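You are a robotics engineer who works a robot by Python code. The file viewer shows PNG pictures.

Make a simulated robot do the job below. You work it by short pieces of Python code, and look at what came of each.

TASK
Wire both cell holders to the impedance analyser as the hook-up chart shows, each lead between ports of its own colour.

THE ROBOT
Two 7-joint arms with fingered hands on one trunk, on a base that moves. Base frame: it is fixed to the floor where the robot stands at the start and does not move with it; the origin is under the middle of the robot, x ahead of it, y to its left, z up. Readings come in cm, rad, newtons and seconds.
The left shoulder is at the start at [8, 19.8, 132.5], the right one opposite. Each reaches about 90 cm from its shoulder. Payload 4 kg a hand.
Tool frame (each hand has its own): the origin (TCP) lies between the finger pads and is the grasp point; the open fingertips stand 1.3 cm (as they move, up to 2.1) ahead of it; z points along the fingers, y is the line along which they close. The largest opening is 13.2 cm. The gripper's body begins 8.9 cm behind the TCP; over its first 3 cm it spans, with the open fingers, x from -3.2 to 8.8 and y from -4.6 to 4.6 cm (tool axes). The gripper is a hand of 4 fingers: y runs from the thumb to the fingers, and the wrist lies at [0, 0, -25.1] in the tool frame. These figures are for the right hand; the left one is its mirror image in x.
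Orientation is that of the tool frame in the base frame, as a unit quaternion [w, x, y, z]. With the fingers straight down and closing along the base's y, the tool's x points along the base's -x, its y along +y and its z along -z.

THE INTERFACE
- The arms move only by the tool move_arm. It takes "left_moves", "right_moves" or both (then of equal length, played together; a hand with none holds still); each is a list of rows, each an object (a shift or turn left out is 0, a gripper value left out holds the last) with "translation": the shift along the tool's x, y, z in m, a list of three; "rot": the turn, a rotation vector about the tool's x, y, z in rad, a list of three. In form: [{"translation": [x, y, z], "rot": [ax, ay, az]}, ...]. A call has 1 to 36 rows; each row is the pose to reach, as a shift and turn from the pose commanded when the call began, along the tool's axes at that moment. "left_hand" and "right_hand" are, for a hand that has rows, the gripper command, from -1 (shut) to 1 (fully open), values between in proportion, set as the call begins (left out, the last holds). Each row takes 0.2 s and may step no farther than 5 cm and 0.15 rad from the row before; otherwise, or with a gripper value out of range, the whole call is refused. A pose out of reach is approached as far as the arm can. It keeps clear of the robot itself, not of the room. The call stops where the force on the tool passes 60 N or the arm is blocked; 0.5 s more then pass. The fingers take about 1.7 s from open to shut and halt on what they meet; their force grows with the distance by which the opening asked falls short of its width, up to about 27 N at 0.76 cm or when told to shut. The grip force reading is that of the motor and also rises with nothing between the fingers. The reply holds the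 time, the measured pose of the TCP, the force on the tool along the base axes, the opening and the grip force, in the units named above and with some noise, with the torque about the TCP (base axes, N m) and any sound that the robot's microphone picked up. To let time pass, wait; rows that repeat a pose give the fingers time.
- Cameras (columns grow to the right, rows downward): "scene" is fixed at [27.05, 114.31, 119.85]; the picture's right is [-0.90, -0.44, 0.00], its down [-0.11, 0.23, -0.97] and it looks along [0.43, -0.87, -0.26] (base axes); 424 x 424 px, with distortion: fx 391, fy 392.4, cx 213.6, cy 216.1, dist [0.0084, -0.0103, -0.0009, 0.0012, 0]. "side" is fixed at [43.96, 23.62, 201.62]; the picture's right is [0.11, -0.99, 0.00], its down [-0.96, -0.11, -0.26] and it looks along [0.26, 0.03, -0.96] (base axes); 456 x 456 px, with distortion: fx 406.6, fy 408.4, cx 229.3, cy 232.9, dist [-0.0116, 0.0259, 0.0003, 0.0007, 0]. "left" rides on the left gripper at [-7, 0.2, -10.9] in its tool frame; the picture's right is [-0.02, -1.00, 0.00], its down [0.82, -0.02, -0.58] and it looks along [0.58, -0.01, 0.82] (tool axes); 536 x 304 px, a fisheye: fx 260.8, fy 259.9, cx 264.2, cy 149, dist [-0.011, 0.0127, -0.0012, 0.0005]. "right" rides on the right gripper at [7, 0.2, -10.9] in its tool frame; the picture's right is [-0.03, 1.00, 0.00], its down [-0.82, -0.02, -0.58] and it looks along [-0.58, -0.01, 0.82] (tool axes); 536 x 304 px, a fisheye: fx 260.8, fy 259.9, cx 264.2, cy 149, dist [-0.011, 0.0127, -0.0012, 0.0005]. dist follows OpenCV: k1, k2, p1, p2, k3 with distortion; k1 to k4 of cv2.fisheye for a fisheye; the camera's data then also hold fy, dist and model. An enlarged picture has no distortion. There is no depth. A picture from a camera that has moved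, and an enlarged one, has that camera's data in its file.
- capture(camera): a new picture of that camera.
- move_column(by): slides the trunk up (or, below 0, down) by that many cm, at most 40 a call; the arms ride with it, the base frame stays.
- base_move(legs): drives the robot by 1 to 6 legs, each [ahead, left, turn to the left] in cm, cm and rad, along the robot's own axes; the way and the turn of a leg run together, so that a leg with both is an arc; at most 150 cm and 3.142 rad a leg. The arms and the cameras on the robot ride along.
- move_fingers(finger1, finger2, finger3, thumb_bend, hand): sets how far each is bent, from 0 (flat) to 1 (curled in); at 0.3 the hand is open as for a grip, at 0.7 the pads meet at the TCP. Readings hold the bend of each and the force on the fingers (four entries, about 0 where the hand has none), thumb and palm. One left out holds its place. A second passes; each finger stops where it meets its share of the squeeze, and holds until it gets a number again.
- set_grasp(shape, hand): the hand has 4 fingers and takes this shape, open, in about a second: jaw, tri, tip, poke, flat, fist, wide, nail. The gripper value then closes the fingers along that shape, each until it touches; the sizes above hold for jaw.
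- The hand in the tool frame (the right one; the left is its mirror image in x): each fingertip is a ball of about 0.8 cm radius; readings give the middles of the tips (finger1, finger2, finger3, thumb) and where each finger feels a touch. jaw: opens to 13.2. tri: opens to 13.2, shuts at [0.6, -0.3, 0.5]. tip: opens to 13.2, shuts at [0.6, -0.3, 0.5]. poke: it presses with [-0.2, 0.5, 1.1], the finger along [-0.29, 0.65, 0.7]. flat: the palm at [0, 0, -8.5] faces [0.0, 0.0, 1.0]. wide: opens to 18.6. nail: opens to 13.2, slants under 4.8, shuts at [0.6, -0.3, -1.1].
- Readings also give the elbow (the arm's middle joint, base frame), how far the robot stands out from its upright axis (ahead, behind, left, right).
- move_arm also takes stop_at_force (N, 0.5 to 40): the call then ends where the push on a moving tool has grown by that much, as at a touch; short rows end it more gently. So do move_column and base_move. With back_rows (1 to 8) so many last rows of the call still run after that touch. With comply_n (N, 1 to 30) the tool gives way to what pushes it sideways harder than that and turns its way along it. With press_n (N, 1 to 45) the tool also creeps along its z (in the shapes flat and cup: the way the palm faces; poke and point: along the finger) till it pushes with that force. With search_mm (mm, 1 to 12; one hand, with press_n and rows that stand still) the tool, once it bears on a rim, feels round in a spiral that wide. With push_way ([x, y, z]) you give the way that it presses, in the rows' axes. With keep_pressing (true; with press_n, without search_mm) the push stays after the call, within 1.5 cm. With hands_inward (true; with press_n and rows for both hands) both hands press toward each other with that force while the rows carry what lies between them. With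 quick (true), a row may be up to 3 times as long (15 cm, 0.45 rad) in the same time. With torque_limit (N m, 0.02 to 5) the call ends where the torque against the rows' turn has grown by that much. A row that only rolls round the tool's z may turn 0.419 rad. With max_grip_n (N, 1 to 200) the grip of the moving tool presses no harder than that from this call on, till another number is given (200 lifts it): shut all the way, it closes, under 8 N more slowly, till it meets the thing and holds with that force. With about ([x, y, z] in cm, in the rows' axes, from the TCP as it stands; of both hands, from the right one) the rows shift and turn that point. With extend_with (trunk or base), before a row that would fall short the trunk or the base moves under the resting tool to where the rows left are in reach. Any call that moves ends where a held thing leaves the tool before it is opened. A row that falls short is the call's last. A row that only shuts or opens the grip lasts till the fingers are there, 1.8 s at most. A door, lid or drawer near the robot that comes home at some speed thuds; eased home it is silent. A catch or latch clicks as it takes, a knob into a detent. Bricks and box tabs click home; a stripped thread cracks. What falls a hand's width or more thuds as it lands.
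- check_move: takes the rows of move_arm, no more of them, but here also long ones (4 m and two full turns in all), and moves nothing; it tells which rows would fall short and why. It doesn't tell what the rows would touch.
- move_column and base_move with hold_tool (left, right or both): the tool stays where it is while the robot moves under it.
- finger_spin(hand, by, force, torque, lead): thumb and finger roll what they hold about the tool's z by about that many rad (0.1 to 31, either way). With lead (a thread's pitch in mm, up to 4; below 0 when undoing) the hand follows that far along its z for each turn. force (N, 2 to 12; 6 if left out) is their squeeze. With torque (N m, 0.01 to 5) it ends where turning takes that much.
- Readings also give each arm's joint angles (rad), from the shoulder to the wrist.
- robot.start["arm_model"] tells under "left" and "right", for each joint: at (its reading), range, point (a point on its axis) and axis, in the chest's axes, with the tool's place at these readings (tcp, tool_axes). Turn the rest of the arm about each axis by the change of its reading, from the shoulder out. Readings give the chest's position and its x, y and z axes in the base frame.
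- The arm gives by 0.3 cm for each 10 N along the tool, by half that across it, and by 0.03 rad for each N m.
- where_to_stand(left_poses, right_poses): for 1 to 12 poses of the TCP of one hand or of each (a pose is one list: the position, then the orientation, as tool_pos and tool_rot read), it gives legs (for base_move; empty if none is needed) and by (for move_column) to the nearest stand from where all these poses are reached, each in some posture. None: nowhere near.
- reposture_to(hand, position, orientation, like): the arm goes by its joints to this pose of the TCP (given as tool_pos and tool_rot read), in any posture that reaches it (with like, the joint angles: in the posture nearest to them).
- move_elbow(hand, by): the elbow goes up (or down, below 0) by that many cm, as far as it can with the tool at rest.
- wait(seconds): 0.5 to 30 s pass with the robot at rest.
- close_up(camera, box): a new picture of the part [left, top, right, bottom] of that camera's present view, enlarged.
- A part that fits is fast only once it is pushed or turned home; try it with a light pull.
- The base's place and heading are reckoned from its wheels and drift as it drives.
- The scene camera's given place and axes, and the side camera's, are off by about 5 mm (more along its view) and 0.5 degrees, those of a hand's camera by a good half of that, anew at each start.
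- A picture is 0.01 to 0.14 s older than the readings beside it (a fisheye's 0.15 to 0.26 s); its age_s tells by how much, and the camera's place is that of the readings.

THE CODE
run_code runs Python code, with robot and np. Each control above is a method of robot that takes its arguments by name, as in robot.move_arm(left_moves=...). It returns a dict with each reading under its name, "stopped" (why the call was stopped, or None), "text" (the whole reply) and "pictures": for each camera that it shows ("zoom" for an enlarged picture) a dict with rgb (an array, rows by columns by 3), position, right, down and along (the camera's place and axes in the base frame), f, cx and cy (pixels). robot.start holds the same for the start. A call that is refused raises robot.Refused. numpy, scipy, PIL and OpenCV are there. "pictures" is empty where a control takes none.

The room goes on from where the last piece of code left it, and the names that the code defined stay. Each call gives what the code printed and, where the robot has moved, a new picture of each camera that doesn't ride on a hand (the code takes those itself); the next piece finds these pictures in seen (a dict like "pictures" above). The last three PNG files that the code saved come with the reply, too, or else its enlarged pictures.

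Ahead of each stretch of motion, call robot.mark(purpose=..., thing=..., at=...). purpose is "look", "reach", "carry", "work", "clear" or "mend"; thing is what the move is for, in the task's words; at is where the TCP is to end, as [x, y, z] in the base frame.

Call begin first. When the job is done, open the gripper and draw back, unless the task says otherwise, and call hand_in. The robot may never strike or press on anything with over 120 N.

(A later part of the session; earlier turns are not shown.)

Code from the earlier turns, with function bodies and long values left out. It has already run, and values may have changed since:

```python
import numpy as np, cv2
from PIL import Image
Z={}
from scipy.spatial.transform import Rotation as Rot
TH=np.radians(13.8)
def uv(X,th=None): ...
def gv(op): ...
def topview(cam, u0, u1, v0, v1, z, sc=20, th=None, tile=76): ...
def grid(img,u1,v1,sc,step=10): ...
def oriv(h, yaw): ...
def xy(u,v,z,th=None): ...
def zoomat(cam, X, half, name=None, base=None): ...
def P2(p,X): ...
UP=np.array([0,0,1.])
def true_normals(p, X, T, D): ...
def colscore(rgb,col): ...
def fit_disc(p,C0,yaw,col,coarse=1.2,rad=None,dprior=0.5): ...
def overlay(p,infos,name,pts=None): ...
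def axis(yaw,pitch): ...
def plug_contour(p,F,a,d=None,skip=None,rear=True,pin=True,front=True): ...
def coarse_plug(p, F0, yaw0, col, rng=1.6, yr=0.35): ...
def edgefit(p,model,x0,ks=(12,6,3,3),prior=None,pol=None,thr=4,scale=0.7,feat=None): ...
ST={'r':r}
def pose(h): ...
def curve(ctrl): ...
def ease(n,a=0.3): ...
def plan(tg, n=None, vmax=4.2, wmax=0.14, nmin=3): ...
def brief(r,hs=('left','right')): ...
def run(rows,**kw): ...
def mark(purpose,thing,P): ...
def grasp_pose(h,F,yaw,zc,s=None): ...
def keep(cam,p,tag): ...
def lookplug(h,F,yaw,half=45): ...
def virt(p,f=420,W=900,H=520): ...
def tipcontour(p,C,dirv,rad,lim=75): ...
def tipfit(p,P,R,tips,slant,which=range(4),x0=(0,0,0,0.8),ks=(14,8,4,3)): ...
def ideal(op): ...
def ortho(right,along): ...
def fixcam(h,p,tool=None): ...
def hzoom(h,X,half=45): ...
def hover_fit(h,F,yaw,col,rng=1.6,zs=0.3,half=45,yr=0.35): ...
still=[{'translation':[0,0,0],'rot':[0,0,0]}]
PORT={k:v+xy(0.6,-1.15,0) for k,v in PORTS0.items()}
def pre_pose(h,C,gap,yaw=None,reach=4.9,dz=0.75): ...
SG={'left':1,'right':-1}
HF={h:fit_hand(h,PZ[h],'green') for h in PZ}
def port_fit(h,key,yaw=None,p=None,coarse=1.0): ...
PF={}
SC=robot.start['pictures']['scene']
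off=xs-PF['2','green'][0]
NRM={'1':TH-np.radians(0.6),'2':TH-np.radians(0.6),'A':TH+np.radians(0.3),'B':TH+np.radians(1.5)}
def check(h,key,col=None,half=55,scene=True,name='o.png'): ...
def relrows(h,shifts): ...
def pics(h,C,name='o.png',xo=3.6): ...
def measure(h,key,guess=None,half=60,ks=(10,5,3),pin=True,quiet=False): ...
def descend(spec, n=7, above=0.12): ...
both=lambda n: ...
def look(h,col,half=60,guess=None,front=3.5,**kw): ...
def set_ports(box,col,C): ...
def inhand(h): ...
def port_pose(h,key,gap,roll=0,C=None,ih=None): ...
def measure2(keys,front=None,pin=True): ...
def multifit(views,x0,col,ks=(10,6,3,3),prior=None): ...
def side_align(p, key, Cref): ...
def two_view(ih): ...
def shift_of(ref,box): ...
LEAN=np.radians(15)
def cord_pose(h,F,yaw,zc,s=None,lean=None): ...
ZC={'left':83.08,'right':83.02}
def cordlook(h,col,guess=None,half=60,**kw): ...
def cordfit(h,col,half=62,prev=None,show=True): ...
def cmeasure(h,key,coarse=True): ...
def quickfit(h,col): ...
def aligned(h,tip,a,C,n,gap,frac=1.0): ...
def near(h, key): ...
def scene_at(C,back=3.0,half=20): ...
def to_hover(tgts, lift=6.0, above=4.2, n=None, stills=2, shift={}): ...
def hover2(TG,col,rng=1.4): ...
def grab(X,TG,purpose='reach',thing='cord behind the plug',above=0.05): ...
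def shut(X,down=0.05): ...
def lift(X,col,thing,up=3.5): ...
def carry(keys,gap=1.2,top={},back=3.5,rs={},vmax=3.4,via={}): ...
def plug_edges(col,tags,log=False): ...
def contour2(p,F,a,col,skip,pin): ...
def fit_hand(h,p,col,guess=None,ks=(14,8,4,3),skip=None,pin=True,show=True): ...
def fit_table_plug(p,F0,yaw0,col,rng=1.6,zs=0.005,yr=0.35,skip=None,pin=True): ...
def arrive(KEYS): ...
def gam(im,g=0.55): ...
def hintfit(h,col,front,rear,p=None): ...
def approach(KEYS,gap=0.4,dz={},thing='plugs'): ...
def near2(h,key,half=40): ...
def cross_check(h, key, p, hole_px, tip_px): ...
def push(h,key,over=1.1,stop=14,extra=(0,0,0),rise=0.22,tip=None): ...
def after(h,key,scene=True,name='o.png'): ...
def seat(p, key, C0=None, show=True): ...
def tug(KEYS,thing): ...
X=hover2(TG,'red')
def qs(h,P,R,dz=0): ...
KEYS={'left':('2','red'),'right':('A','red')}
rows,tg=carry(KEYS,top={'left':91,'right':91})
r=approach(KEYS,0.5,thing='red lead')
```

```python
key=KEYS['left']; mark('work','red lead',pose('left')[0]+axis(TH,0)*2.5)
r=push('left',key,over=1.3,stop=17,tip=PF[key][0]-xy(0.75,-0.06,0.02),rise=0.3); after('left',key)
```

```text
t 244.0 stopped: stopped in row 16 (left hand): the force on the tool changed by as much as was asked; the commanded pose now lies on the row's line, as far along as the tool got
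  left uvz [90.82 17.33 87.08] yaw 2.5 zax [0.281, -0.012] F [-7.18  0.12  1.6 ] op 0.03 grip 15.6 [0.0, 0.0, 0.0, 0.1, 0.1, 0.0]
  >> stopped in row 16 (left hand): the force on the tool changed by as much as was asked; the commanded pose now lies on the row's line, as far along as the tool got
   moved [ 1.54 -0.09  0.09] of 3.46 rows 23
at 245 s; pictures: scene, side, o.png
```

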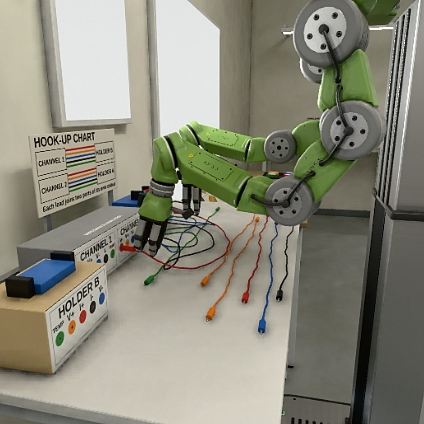

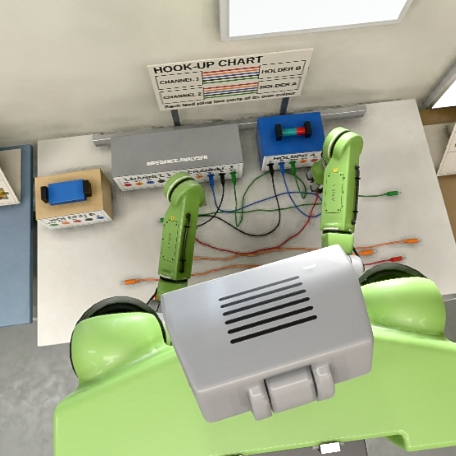

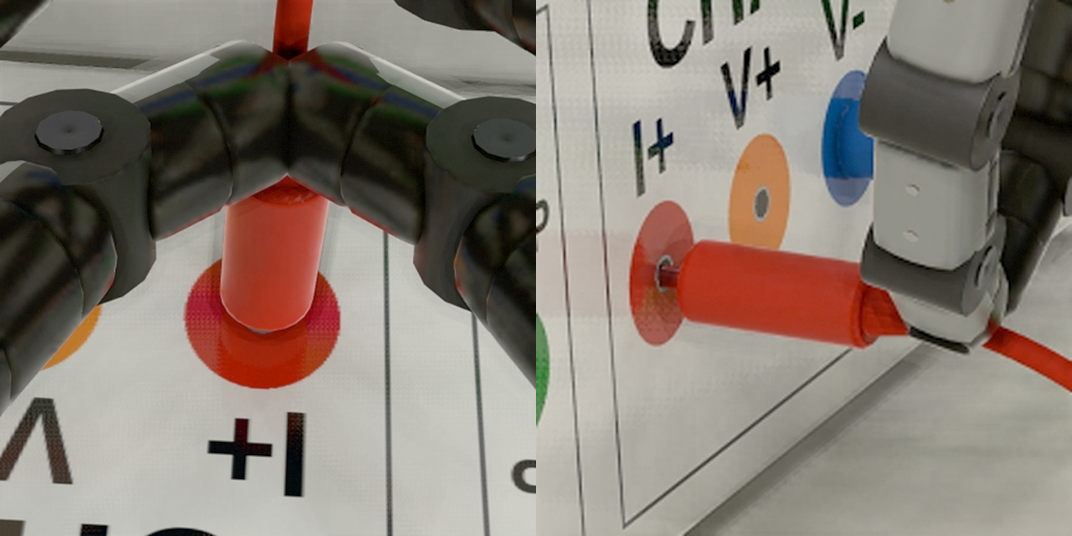

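```python
C=PF[key][0]; p=zoomat('scene',C+off-axis(TH,0)*2.5,16,base=SC); s=536/p['rgb'].shape[1]; n=axis(NRM['2'],0)
h0=P2(p,C+off)*s
for d in (0,0.6,3.5): print(d,P2(p,C+off-n*d)*s-h0+[128,273], (P2(p,C+off-n*d+UP*0.1)-P2(p,C+off-n*d))*s)
P,R=pose('left'); x=HF['left']['x']; p=hzoom('left',P+R@np.array([x[0]-0.1,x[1],x[2]]),40)
f=fit_hand('left',p,'red',guess=x,ks=(16,8,4,3),pin=False); print(np.degrees(np.arctan2(f['a'][1],f['a'][0])-TH),np.degrees(np.arcsin(f['a'][2])),uv(C-f['F']))
```

```text
0 [128. 273.] [-0.39 -6.15]
0.6 [164.   275.97] [-0.39 -6.16]
3.5 [339.36 290.46] [-0.34 -6.2 ]
left in hand: front [5.85, 0.22, 1.94] yaw 3.4 pitch -13.0 z at pinch 1.01 inl 0.54 tip [98.39 17.3  86.95]
-1.0958105673352487 3.3875453487027114 [0.89 0.03 0.1 ]
at 248 s; pictures: 557_zoom.png, 558_zoom.png
```

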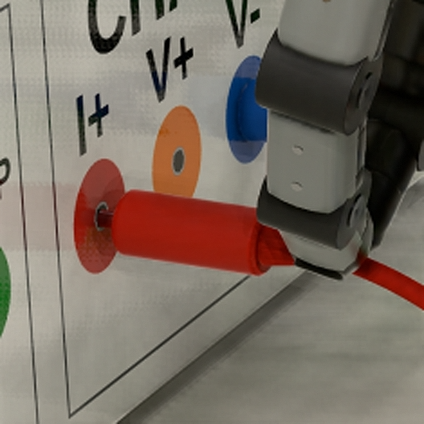

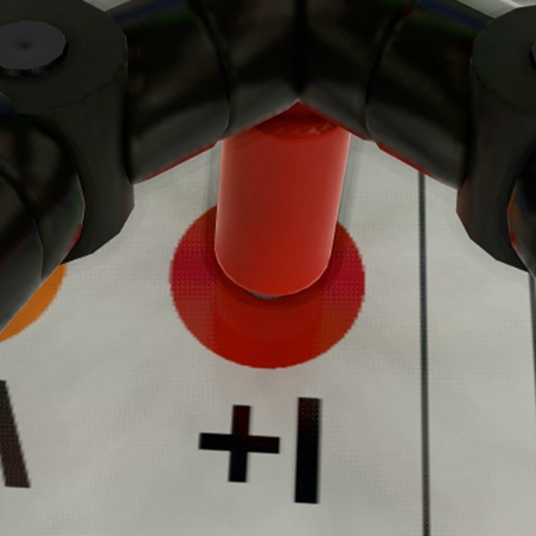

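```python
P0=pose('left')[0]
sh=[UP*0.2-n*0.05,UP*0.36]+[UP*0.36+n*s for s in np.arange(0.15,1.51,0.15)]+[UP*0.36+n*1.5]
r=run(relrows('left',sh),stop_at_force=12); print(uv(pose('left')[0]-P0)); after('left',key)
```

```text
t 252.6 stopped: stopped in row 11 (left hand): the force on the tool changed by as much as was asked; the commanded pose now lies on the row's line, as far along as the tool got
  left uvz [91.48 17.27 87.43] yaw 2.4 zax [0.275, -0.016] F [-7.98  0.62 -0.1 ] op 0.03 grip 16.2 [0.0, 8.7, 8.4, 0.0, 0.1, 0.0]
  >> heard: snap
  >> stopped in row 11 (left hand): the force on the tool changed by as much as was asked; the commanded pose now lies on the row's line, as far along as the tool got
[ 0.66 -0.06  0.35]
at 254 s; pictures: scene, side, o.png
```

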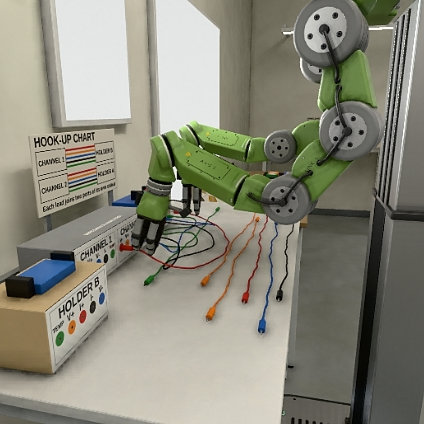

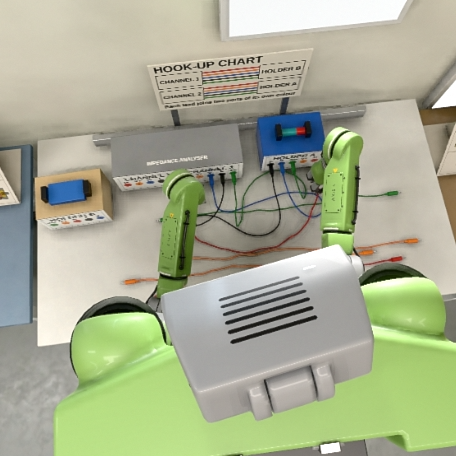

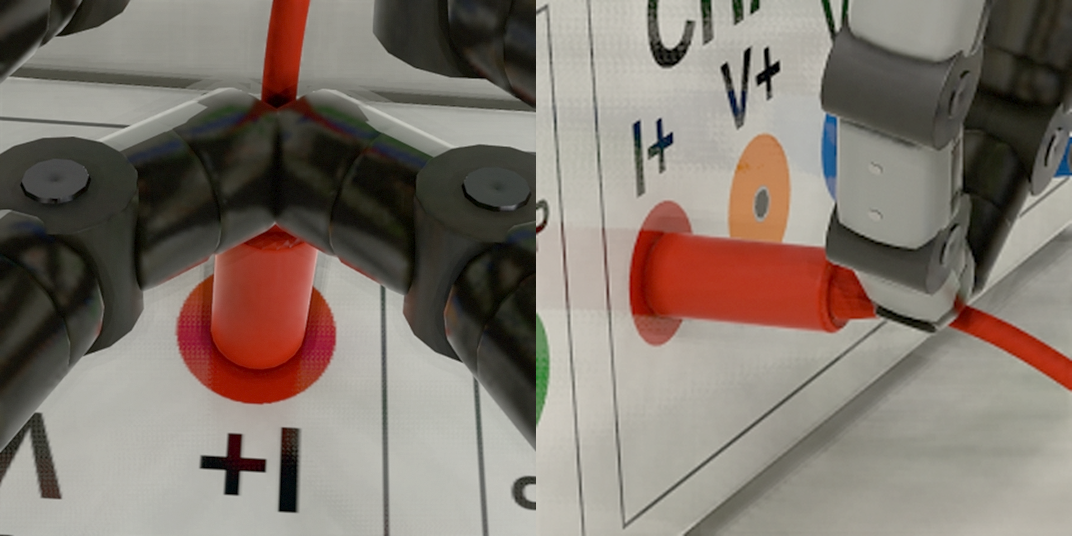

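```python
key=KEYS['right']; im=near2('right',key)
C=PF[key][0]; pl=hzoom('left',C-axis(TH,0)*2.0,24); Z['pl']=pl
print(pl['rgb'].shape, P2(pl,C), P2(pl,HF['right']['tip']), P2(pl,HF['right']['F']-HF['right']['a']*2.88))
Image.fromarray(np.hstack([im,gam(cv2.resize(pl['rgb'],(536,536)),0.7)])).save('o.png')
```

```text
right front [6.31, -0.54, 1.14] yaw -7.2 pitch -2.8 inl 0.77 0.94 | world yaw 0.9 pitch -1.5 port [ 98.79 -21.52  86.8 ] hole-tip [ 0.66 -0.07  0.04]
(536, 536, 3) [-566.1   341.63] [-620.94  316.82] [-1147.64   132.1 ]
at 257 s; pictures: o.png
```

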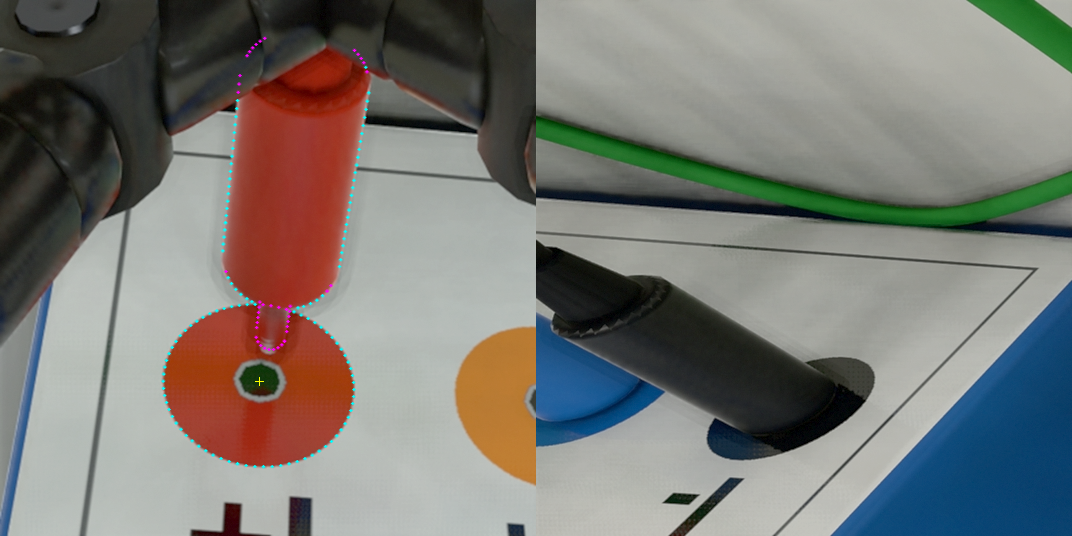

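```python
mark('work','red lead',pose('right')[0]+axis(TH,0)*2.1)
C0=PF[key][0].copy()
r=push('right',key,over=0.8,stop=14,rise=0.12); after('right',key,scene=False)
p=hzoom('right',PF[key][0]-axis(TH,0)*1.8,50); Image.fromarray(seat(p,key,C0)).save('o.png')
```

```text
t 261.8 stopped: stopped in row 18 (right hand): the force on the tool changed by as much as was asked; the commanded pose now lies on the row's line, as far along as the tool got
  right uvz [ 92.48 -22.01  87.95] yaw 6.6 zax [0.013, -0.011] F [-5.04 -1.65  0.6 ] op 0.02 grip 15.7 [0.1, 0.1, 0.0, 0.0, 0.0, 0.0]
  >> stopped in row 18 (right hand): the force on the tool changed by as much as was asked; the commanded pose now lies on the row's line, as far along as the tool got
   moved [ 2.11 -0.37  0.16] of 2.87 rows 19
('A', 'red') gap -27.71 inl 0.16 0.0 port [ 98.79 -21.59  86.69]
at 263 s; pictures: scene, side, o.png
```

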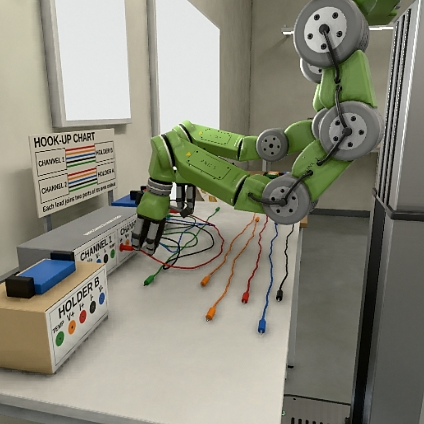

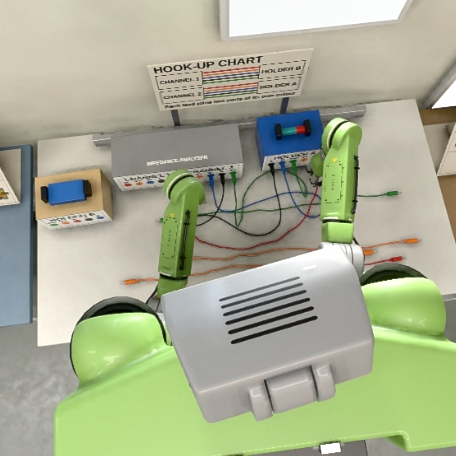

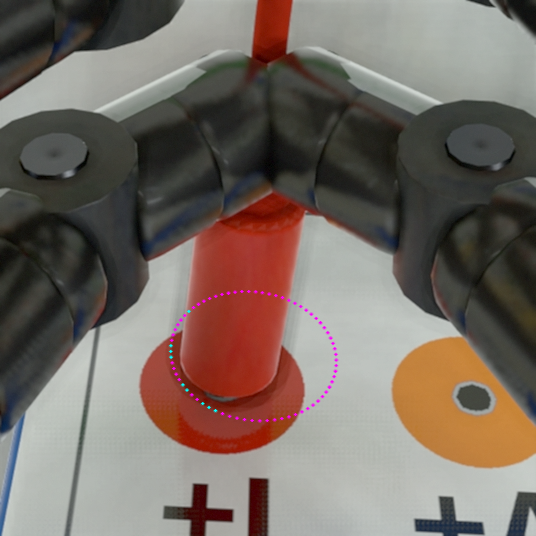

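```python
p=hzoom('right',C0+xy(0.5,1.5,0),60)
Co,io=fit_disc(p,C0+xy(0.6,3.0,0),TH,'orange',coarse=1.0,dprior=1.0); print('orange',uv(Co),io['inl'])
im1=overlay(dict(p,rgb=gam(p['rgb'],0.7)),[io],None)
tv=topview('side',92,114,-28,0,93.0,sc=24)
Image.fromarray(grid(tv,114,0,24)).save('tv.png')
Image.fromarray(im1).save('o.png')
print(np.degrees(NRM['A']-TH))
```

```text
orange [ 99.37 -18.57  86.72] 0.65
-1.3000000000000003
at 268 s; pictures: tv.png, o.png
```

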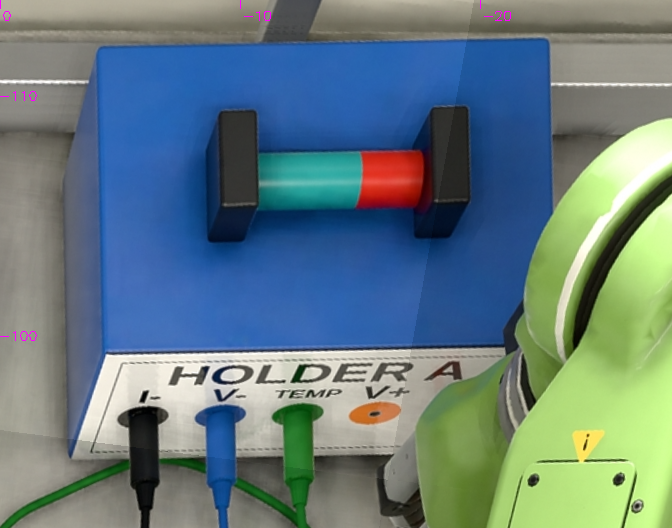

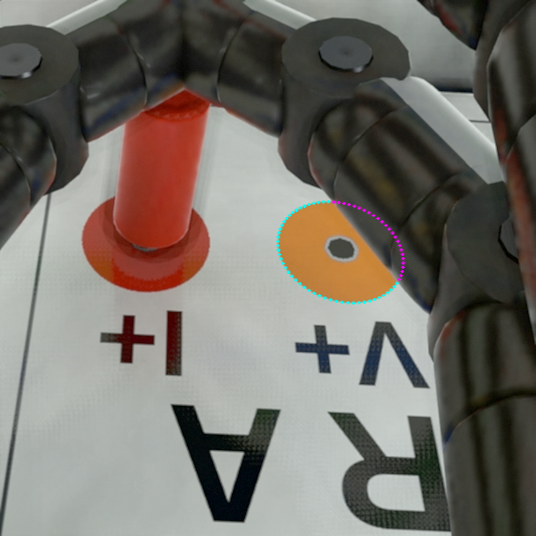

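```python
NRM['A']=TH+np.radians(0.9); set_ports('A','orange',Co+UP*0.05)
PF[key]=(PORT[key].copy(),None)
im=near2('right',key); f=HF['right']; print('hole-front',uv(PF[key][0]-f['F']), 'pinch', uv(pose('right')[0]+pose('right')[1]@np.array([-1.8,0,0.9])))
Image.fromarray(im).save('o.png')
```

```text
right front [6.32, -0.62, 1.24] yaw -7.7 pitch -5.3 inl 0.68 0.81 | world yaw -2.1 pitch -4.6 port [ 99.34 -21.96  86.81] hole-tip [-0.92 -0.02  0.13]
hole-front [ 0.49 -0.05  0.01] pinch [ 94.28 -21.82  87.07]
at 270 s; pictures: o.png
```

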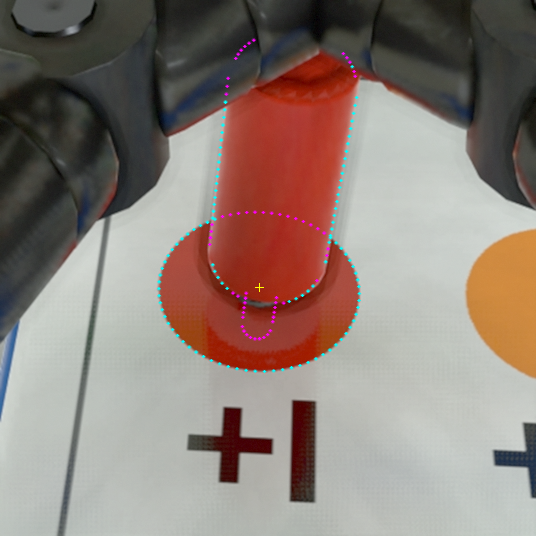

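```python
P0=pose('right')[0]; n=axis(NRM['A'],0); lat=xy(0,-0.3,-0.2); C0=PF[key][0].copy()
sh=[lat*0.6,lat]+[lat+n*s for s in np.arange(0.15,1.36,0.15)]+[lat+n*1.35]
r=run(relrows('right',sh),stop_at_force=12); print(uv(pose('right')[0]-P0))
p=hzoom('right',PF[key][0]-axis(TH,0)*1.8,50); Image.fromarray(seat(p,key,C0)).save('o.png')
```

```text
t 274.6 stopped: stopped in row 10 (right hand): the force on the tool changed by as much as was asked; the commanded pose now lies on the row's line, as far along as the tool got
  right uvz [ 93.19 -22.18  87.83] yaw 6.5 zax [0.011, -0.009] F [-3.4 -3.8  1.5] op 0.02 grip 16.0 [0.0, 0.1, 0.0, 0.0, 0.0, 0.0]
  >> stopped in row 10 (right hand): the force on the tool changed by as much as was asked; the commanded pose now lies on the row's line, as far along as the tool got
[ 0.71 -0.16 -0.12]
('A', 'red') gap -55.41 inl 0.11 0.0 port [ 99.28 -22.03  86.97]
at 275 s; pictures: scene, side, o.png
```

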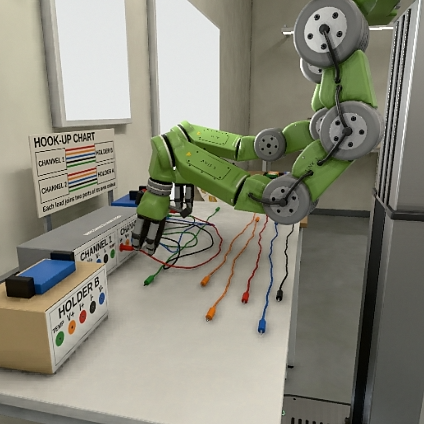

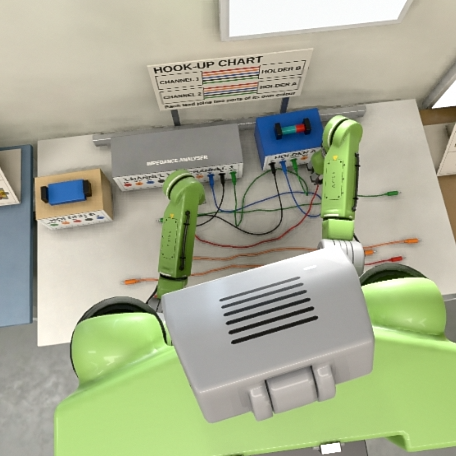

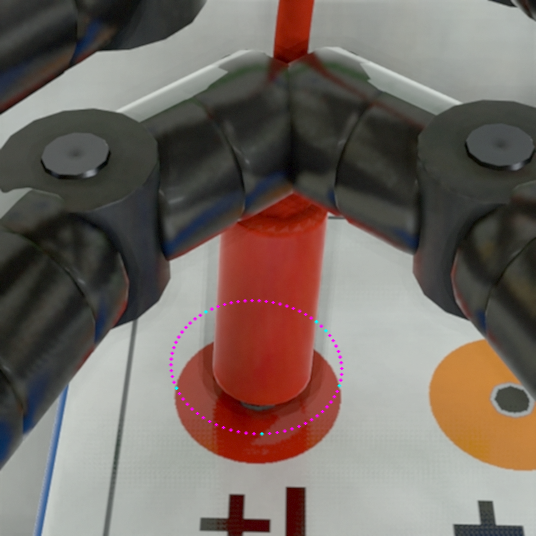

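```python
tv=topview('side',92,116,-28,0,93.0,sc=24)
Image.fromarray(grid(tv,116,0,24)).save('tv.png')
g=tv.astype(float); bl=g[...,2]-g[...,0]
xs=np.arange(150,480,6); ys=[]
for x_ in xs:
    col=cv2.GaussianBlur(bl,(0,0),1.2)[330:440,x_]; d=np.diff(col); j=d.argmin(); ys.append(330+j+0.5*(d[j-1]-d[j+1])/(d[j-1]-2*d[j]+d[j+1]))
k=np.polyfit(xs,ys,1); print('yaw',np.degrees(np.arctan(-k[0])),'res',np.std(ys-np.polyval(k,xs)))
NRM['A']=TH+np.arctan(-k[0]); PF[key]=(C0+xy(0.65,-0.05,0),None)
im=near2('right',key); f=HF['right']; print('hole-front',uv(PF[key][0]-f['F']), 'pinch', uv(pose('right')[0]+pose('right')[1]@np.array([-1.8,0,0.9])))
Image.fromarray(im).save('o.png')
```

```text
yaw 2.313460219468257 res 9.939618285622046
right front [6.39, -0.47, 1.14] yaw -5.1 pitch -4.2 inl 0.72 0.81 | world yaw -1.0 pitch -3.6 port [100.01 -21.96  86.86] hole-tip [-1.01 -0.05  0.18]
hole-front [ 0.4  -0.02  0.09] pinch [ 94.99 -21.98  86.95]
at 281 s; pictures: tv.png, o.png
```

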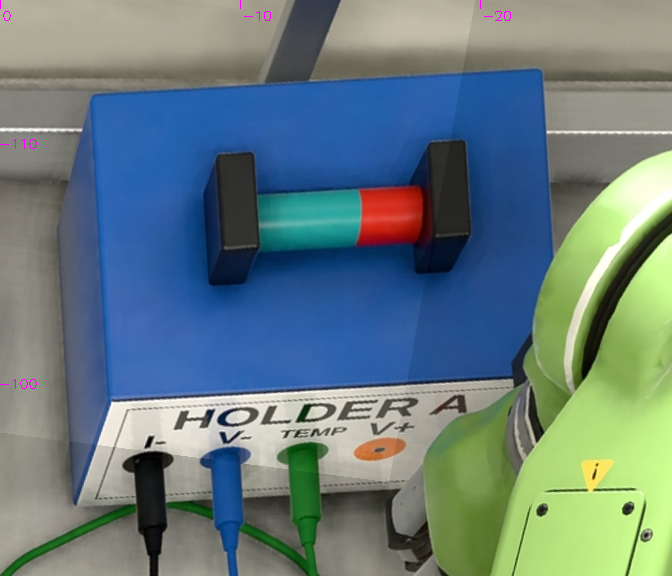

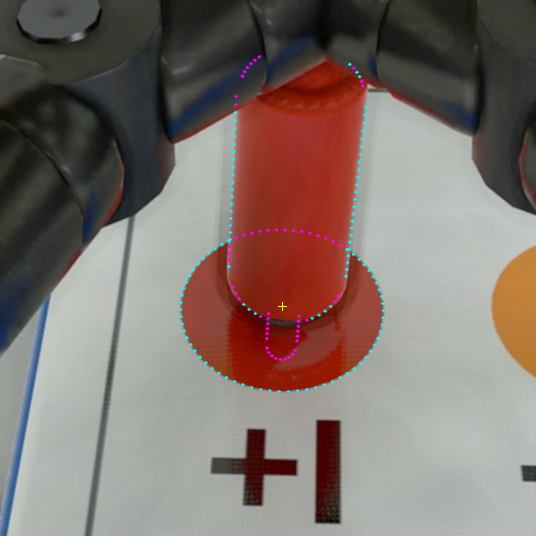

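```python
NRM['A']=TH+np.radians(3.1); set_ports('A','red',PF[key][0])
r=tug({'left':KEYS['left']},'red lead')
def steady_pose(h,Q,yaw,fwd,side,op=1.3):
    # far finger pair on the top at Q; the hand leans forward and away from the other hand
    n=axis(yaw,0); t=np.cross(UP,n)
    R=Rot.from_rotvec(-n*side*SG[h]).as_matrix()@Rot.from_rotvec(-t*fwd).as_matrix()@oriv(h,yaw)
    tips=[R@np.array([1.8*SG[h],k*(0.8+op/2),0.5]) for k in (-1,1)]; low=min(tips,key=lambda a:a[2])
    return np.array(Q)+UP*0.85-low,R
for fwd,side in ((20,15),(20,22),(28,20),(12,22)):
    P,R=steady_pose('left',xy(101.3,-10.8,93.0),NRM['A'],np.radians(fwd),np.radians(side)); a=uv(pose('left')[0])
    tg={'left':dict(P=P+UP*1.0,R=R,via=[xy(a[0]-0.5,a[1],95.5),xy(93.5,3,99.5),P+UP*5],rs=(0.2,0.9))}
    rows=plan(tg); c=robot.check_move(**rows)['text']; print(fwd,side,uv(P),uv(R[:,2]),len(rows['left_moves']),c)
Image.fromarray(gam(scene_at(PF[KEYS['left']][0],2.5,16),0.7)).save('s.png')
```

```text
t 282.3 stopped: None
  left uvz [91.2  17.29 87.45] yaw 2.3 zax [0.283, -0.013] F [4.58 0.63 0.4 ] op 0.03 grip 15.9 [0.0, 0.0, 0.1, 0.0, 0.1, 0.1]
   pull left [4.43 0.26 0.51] moved [-0.13 -0.23  0.09]
20 15 [ 99.52 -12.34  94.08] [ 0.35 -0.22 -0.91] 13 every row is in reach
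left fingertips at the last pose, as now bent (base frame): [[98.3, 10.5, 93.9], [101.3, 12.0, 95.3], [101.1, 12.8, 95.0], [97.9, 11.4, 93.7]]
20 22 [ 99.52 -12.3   94.26] [ 0.36 -0.33 -0.87] 13 every row is in reach
left fingertips at the last pose, as now bent (base frame): [[98.3, 10.5, 94.2], [101.3, 12.0, 95.5], [101.1, 12.8, 95.1], [97.9, 11.3, 93.9]]
28 20 [ 99.56 -12.4   93.97] [ 0.49 -0.28 -0.83] 13 every row is in reach
left fingertips at the last pose, as now bent (base frame): [[98.6, 10.4, 93.7], [101.3, 12.0, 95.4], [101.1, 12.8, 95.1], [98.2, 11.3, 93.4]]
12 22 [ 99.51 -12.2   94.5 ] [ 0.23 -0.35 -0.91] 13 every row is in reach
left fingertips at the last pose, as now bent (base frame): [[98.1, 10.6, 94.7], [101.3, 12.0, 95.5], [101.1, 12.8, 95.1], [97.7, 11.5, 94.3]]
at 284 s; pictures: scene, side, s.png
```

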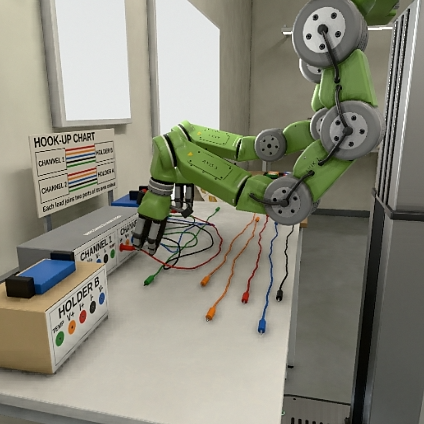

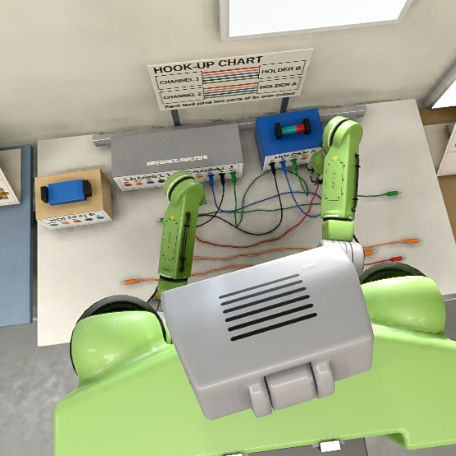

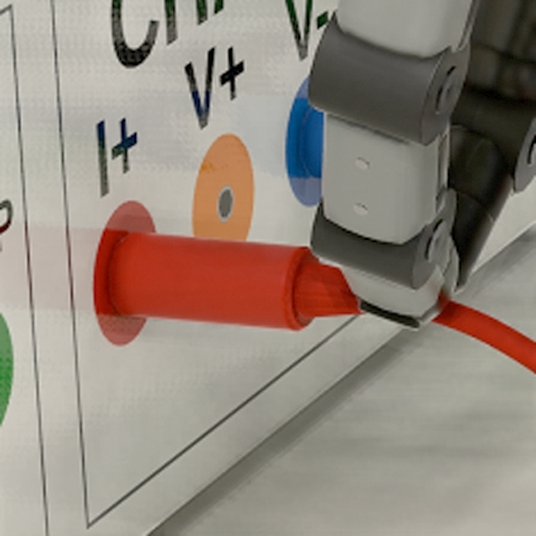

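```python
P,R=steady_pose('left',xy(101.0,-10.8,93.0),NRM['A'],np.radians(18),np.radians(20)); a=uv(pose('left')[0])
tg={'left':dict(P=P+UP*1.0,R=R,via=[xy(a[0]-0.5,a[1],97),xy(93.5,3,99.5),P+UP*5],rs=(0.25,0.9))}
rows=plan(tg); rows={k:still*2+v for k,v in rows.items()}; c=robot.check_move(**rows)['text']; print(c); print(np.array([uv(p) for p,_ in ST['plan']['left']]).round(1).tolist())
assert 'every row is in reach' in c
mark('reach','Holder A',P); r=run(rows,left_hand=gv(1.3)); brief(r,['right'])
p=fixcam('left',robot.capture(camera='left')['pictures']['left']) if False else None
pl=hzoom('left',xy(100.5,-12,93),110); Image.fromarray(gam(pl['rgb'],0.7)).save('o.png')
Image.fromarray(grid(topview('side',88,116,-30,4,93.0,sc=20),116,4,20)).save('tv.png')
```

```text
every row is in reach
left fingertips at the last pose, as now bent (base frame): [[98.0, 10.4, 94.2], [101.0, 11.9, 95.4], [100.8, 12.7, 95.1], [97.6, 11.3, 93.9]]
[[91.2, 17.3, 88.0], [91.1, 17.2, 89.3], [91.1, 16.8, 92.0], [91.2, 15.3, 95.3], [91.7, 12.2, 97.6], [92.4, 8.5, 98.5], [93.4, 4.7, 99.0], [94.4, 1.0, 99.3], [95.7, -2.8, 99.4], [97.0, -6.4, 99.3], [98.3, -9.8, 98.6], [99.0, -11.8, 97.1], [99.2, -12.3, 95.8], [99.2, -12.3, 95.3]]
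t 292.5 stopped: None
  left uvz [ 98.99 -11.91  95.14] yaw 9.5 zax [0.32, -0.306] F [ 0.22 -0.36  0.9 ] op 1.2 grip 0.0 [0.0, 0.0, 0.0, 0.0, 0.0, 0.1]
t 292.5 stopped: None
  right uvz [ 93.2  -22.19  87.88] yaw 6.8 zax [0.022, -0.007] F [-6.13 -1.89  2.5 ] op 0.02 grip 15.4 [0.1, 0.1, 0.0, 0.0, 0.1, 0.0]
at 296 s; pictures: scene, side, o.png, tv.png
```

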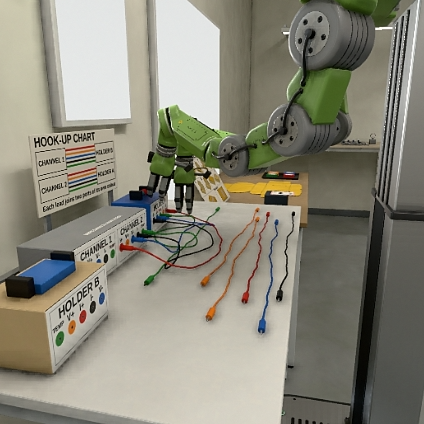

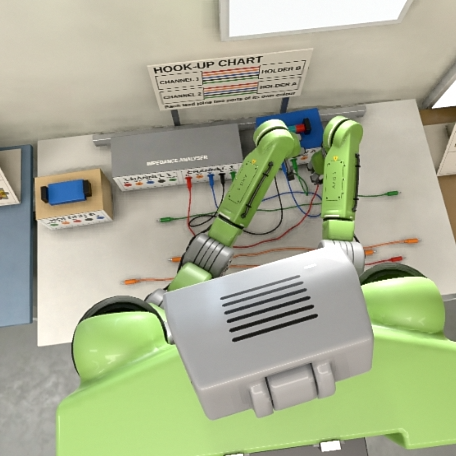

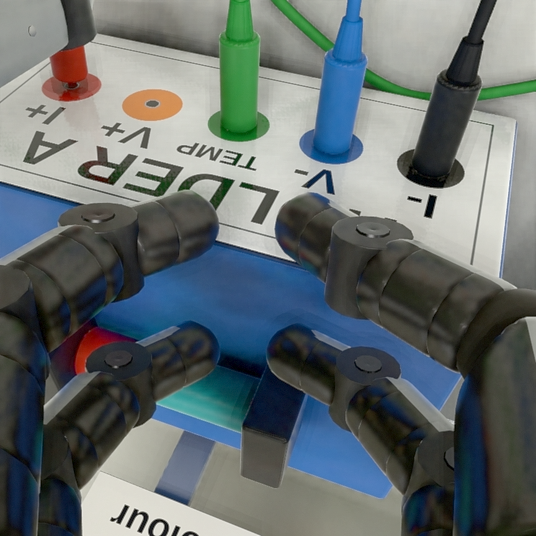

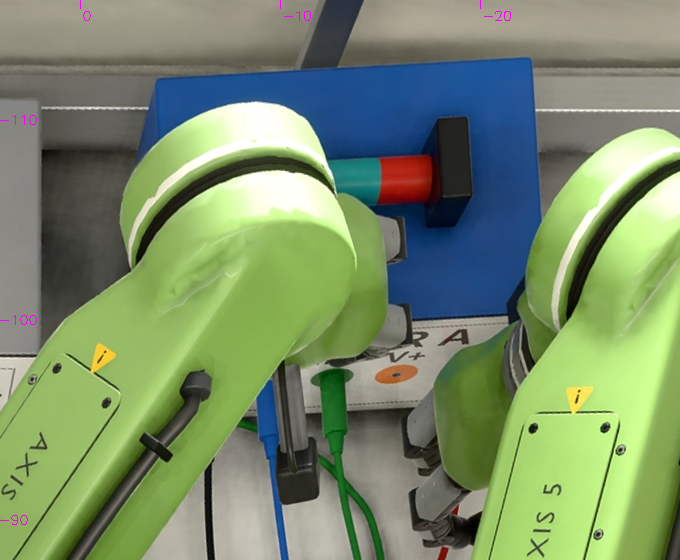

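```python
P,R=pose('left'); mark('work','Holder A',P-UP*1.2)
r=run(relrows('left',[-UP*0.4,-UP*0.8,-UP*0.8,-UP*0.8]),press_n=15,keep_pressing=True,push_way=[float(a) for a in R.T@(-UP)]); print(r.get('left_touch')); brief(r,['right'])
pl=hzoom('left',PF[key][0]-axis(TH,0)*1.6,24); Z['pl']=pl
im=near2('right',key); f=HF['right']; print('hole-front',uv(PF[key][0]-f['F']), 'pinch', uv(pose('right')[0]+pose('right')[1]@np.array([-1.8,0,0.9])))
Image.fromarray(np.hstack([im,gam(pl['rgb'],0.7)])).save('o.png')
```

```text
t 298.0 stopped: None
  left uvz [ 99.09 -11.86  93.73] yaw 9.8 zax [0.334, -0.304] F [-1.13  4.19 13.5 ] op 1.2 grip 0.0 [0.1, 0.0, 14.1, 0.0, 0.1, 0.0]
[None, None, [1.36, -0.74, 1.1], None]
t 298.0 stopped: None
  right uvz [ 93.16 -22.19  88.01] yaw 6.8 zax [0.023, -0.009] F [-3.51 -2.54  1.7 ] op 0.02 grip 15.9 [0.1, 0.0, 0.1, 0.0, 0.0, 0.0]
right front [6.41, -0.57, 1.29] yaw -5.8 pitch -5.3 inl 0.64 0.79 | world yaw -2.1 pitch -4.0 port [100.05 -22.05  86.91] hole-tip [-0.97 -0.06  0.14]
hole-front [ 0.44 -0.04  0.04] pinch [ 94.96 -21.99  87.15]
at 299 s; pictures: scene, side, o.png
```

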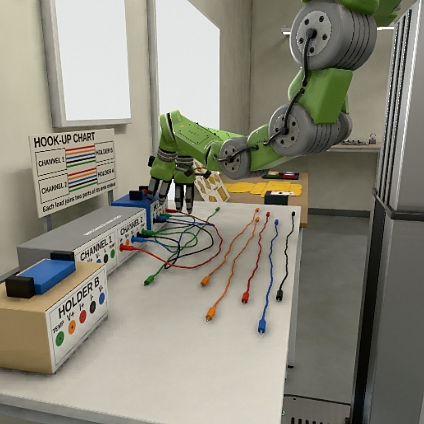

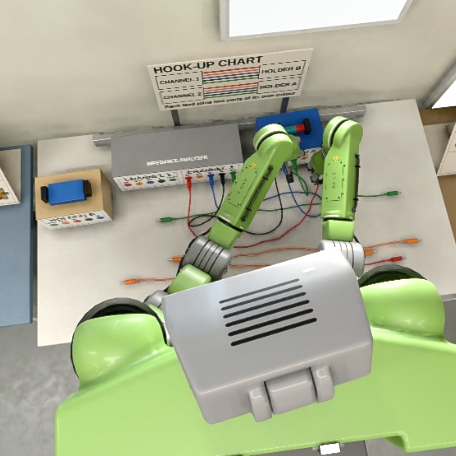

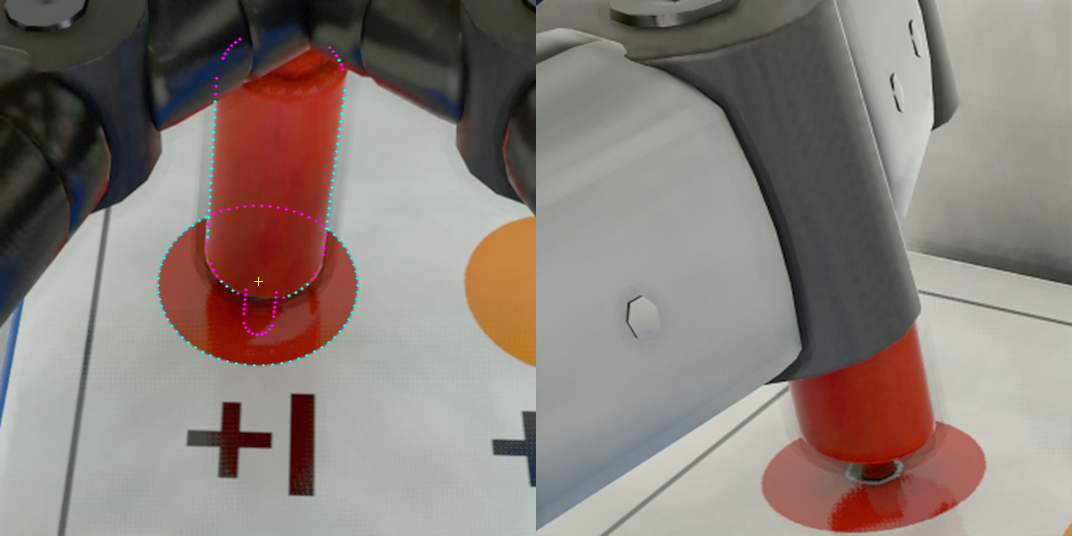

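```python
C=PF[key][0]; n=axis(NRM['A'],0); p=zoomat('scene',C+off-axis(TH,0)*3.5,16,base=SC); s=848/p['rgb'].shape[1]
im=gam(cv2.resize(p['rgb'],(848,848),interpolation=cv2.INTER_CUBIC),0.7)
for d in (0,0.45,3.3,5.0):
    q=P2(p,C+off-n*d)*s; cv2.drawMarker(im,(int(q[0]),int(q[1])),(255,255,0),cv2.MARKER_CROSS,7,1); print(d,q)
print((P2(p,C+off+UP*0.1)-P2(p,C+off))*s)
Image.fromarray(im).save('o.png')
```

```text
0 [184.26 422.41]
0.45 [216.91 423.77]
3.3 [424.48 432.39]
5.0 [548.95 437.55]
[-0.24 -7.28]
at 301 s; pictures: o.png
```

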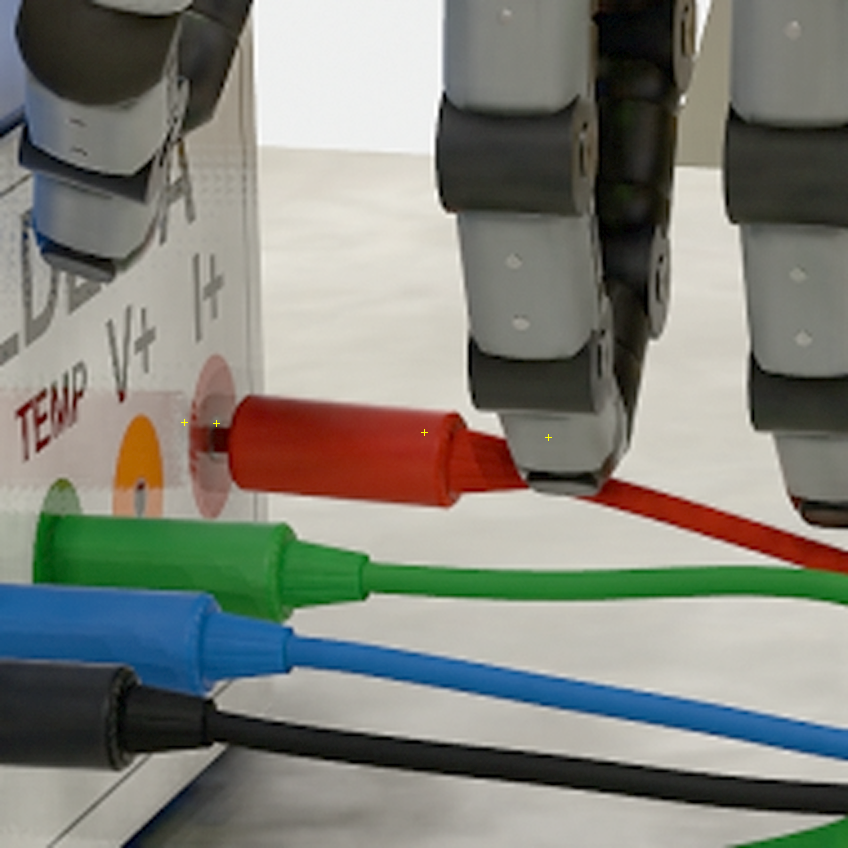

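```python
P0=pose('right')[0]; lat=xy(0,-0.33,0.3); C0=PF[key][0].copy(); mark('work','red lead',P0+n*0.5)
sh=[lat*0.6,lat]+[lat+n*s for s in np.arange(0.15,1.36,0.15)]+[lat+n*1.35]
r=run(relrows('right',sh),stop_at_force=14); print(uv(pose('right')[0]-P0)); brief(r,['left'])
p=zoomat('scene',C+off-axis(TH,0)*3.5,16,base=SC); pl=hzoom('left',PF[key][0]-axis(TH,0)*1.0,24)
Image.fromarray(np.hstack([gam(cv2.resize(p['rgb'],(536,536),interpolation=cv2.INTER_CUBIC),0.7),gam(pl['rgb'],0.7)])).save('o.png')
```

```text
t 304.4 stopped: stopped in row 11 (right hand): the force on the tool changed by as much as was asked; the commanded pose now lies on the row's line, as far along as the tool got
  right uvz [ 93.64 -22.39  87.99] yaw 6.7 zax [0.019, -0.011] F [-4.99 -1.04  1.  ] op 0.02 grip 15.4 [0.0, 0.0, 0.0, 0.1, 0.0, 0.1]
  >> heard: snap
  >> stopped in row 11 (right hand): the force on the tool changed by as much as was asked; the commanded pose now lies on the row's line, as far along as the tool got
[ 0.49 -0.2  -0.02]
t 304.4 stopped: stopped in row 11 (right hand): the force on the tool changed by as much as was asked; the commanded pose now lies on the row's line, as far along as the tool got
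  left uvz [ 99.09 -12.27  94.24] yaw 9.5 zax [0.336, -0.312] F [-1.08 -3.96 16.1 ] op 1.19 grip 0.0 [0.0, 0.0, 16.3, 0.0, 0.1, 0.0]
  >> heard: snap
  >> stopped in row 11 (right hand): the force on the tool changed by as much as was asked; the commanded pose now lies on the row's line, as far along as the tool got
at 306 s; pictures: scene, side, o.png
```

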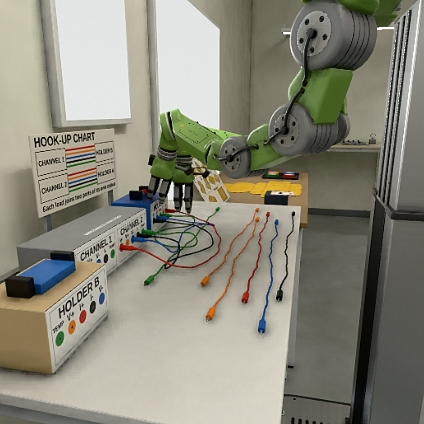

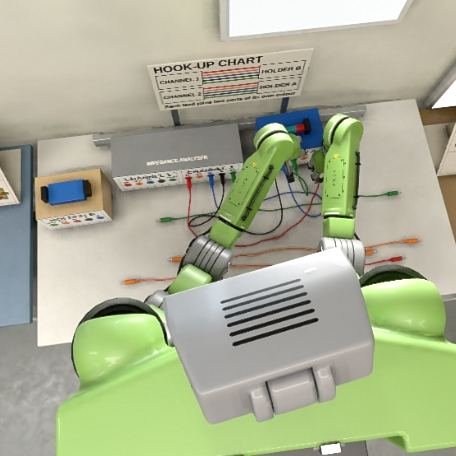

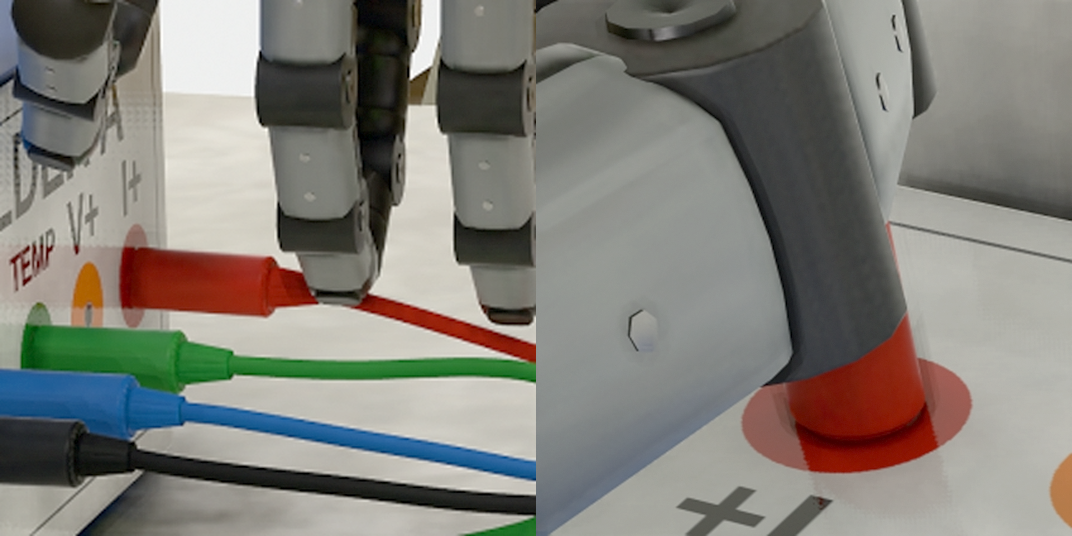

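```python
r=tug({'right':KEYS['right']},'red lead')
print(r['trunk travel left (down, up)'],r['left_joint angles'],r['right_joint angles'],uv(r['chest position']))
pl=hzoom('left',PF[key][0]-axis(TH,0)*1.0,24); Image.fromarray(gam(pl['rgb'],0.7)).save('o.png')
Image.fromarray(grid(topview('side',56,104,-58,52,82.5,sc=12),104,52,12)).save('tv.png')
TG={'left':(xy(74.3,25.2,82.68),TH+np.pi/2,LEAN),'right':(xy(70.8,-49.1,82.68),TH-np.pi/2,LEAN)}
for h,(F,yaw,lean) in TG.items():
    for zz in (0,4.2,8):
        P,R=cord_pose(h,F,yaw,ZC[h]+zz,lean=lean); print(h,zz,uv(P),qs(h,P,R))
```

```text
t 308.3 stopped: None
  right uvz [ 93.16 -22.52  88.14] yaw 6.7 zax [0.021, -0.009] F [-1.26 -0.93  0.7 ] op 0.02 grip 15.7 [0.0, 0.0, 0.0, 0.0, 0.0, 0.1]
   pull right [0.65 0.22 0.52] moved [-0.48 -0.13  0.15]
[-73.6, 10.4] [-0.646, 0.326, 0.639, 0.935, 0.567, -1.714, -0.279] [0.211, -0.183, 1.234, 0.712, 2.384, 2.159, 0.482] [ 41.91   7.05 132.8 ]
left 0 [74.3  19.09 84.03] [[-0.04, -0.16, -0.19, 2.33, 1.32, -2.57, 1.2], [-0.04, -0.3, 0.07, 2.2, 1.3, -2.54, 1.17], [-0.04, -0.44, 0.34, 2.05, 1.25, -2.47, 1.11], [-0.04, -0.6, 0.6, 1.88, 1.17, -2.38, 1.02], [-0.04, -0.76, 0.87, 1.71, 1.08, -2.26, 0.92], [-0.04, -0.92, 1.13, 1.52, 1.0, -2.12, 0.81], [-0.04, -1.08, 1.39, 1.32, 0.91, -1.98, 0.71]]
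left 4.2 [74.3  19.09 88.23] [[-0.04, -0.56, 0.6, 1.99, 1.43, -2.69, 1.31], [-0.04, -0.72, 0.87, 1.82, 1.28, -2.52, 1.15], [-0.04, -0.9, 1.13, 1.64, 1.15, -2.35, 1.0], [-0.04, -1.08, 1.39, 1.45, 1.03, -2.18, 0.86]]
left 8 [74.3  19.09 92.03] [[-0.04, -0.86, 1.13, 1.74, 1.36, -2.61, 1.24], [-0.04, -1.06, 1.39, 1.56, 1.18, -2.39, 1.03]]
right 0 [ 70.8  -42.99  83.97] [[1.04, -0.02, 0.6, 1.25, 2.03, 2.82, 0.89], [1.04, -0.13, 0.87, 1.03, 2.2, 2.62, 1.06], [1.04, -0.23, 1.13, 0.77, 2.35, 2.43, 1.19], [1.04, -0.29, 1.39, 0.44, 2.48, 2.22, 1.32]]
right 4.2 [ 70.8  -42.99  88.17] [[1.04, -0.22, 1.13, 0.89, 2.1, 2.74, 0.96], [1.04, -0.3, 1.39, 0.6, 2.31, 2.48, 1.16]]
right 8 [ 70.8  -42.99  91.97] [[1.04, -0.29, 1.39, 0.71, 2.07, 2.77, 0.93]]
at 322 s; pictures: scene, side, o.png, tv.png
```

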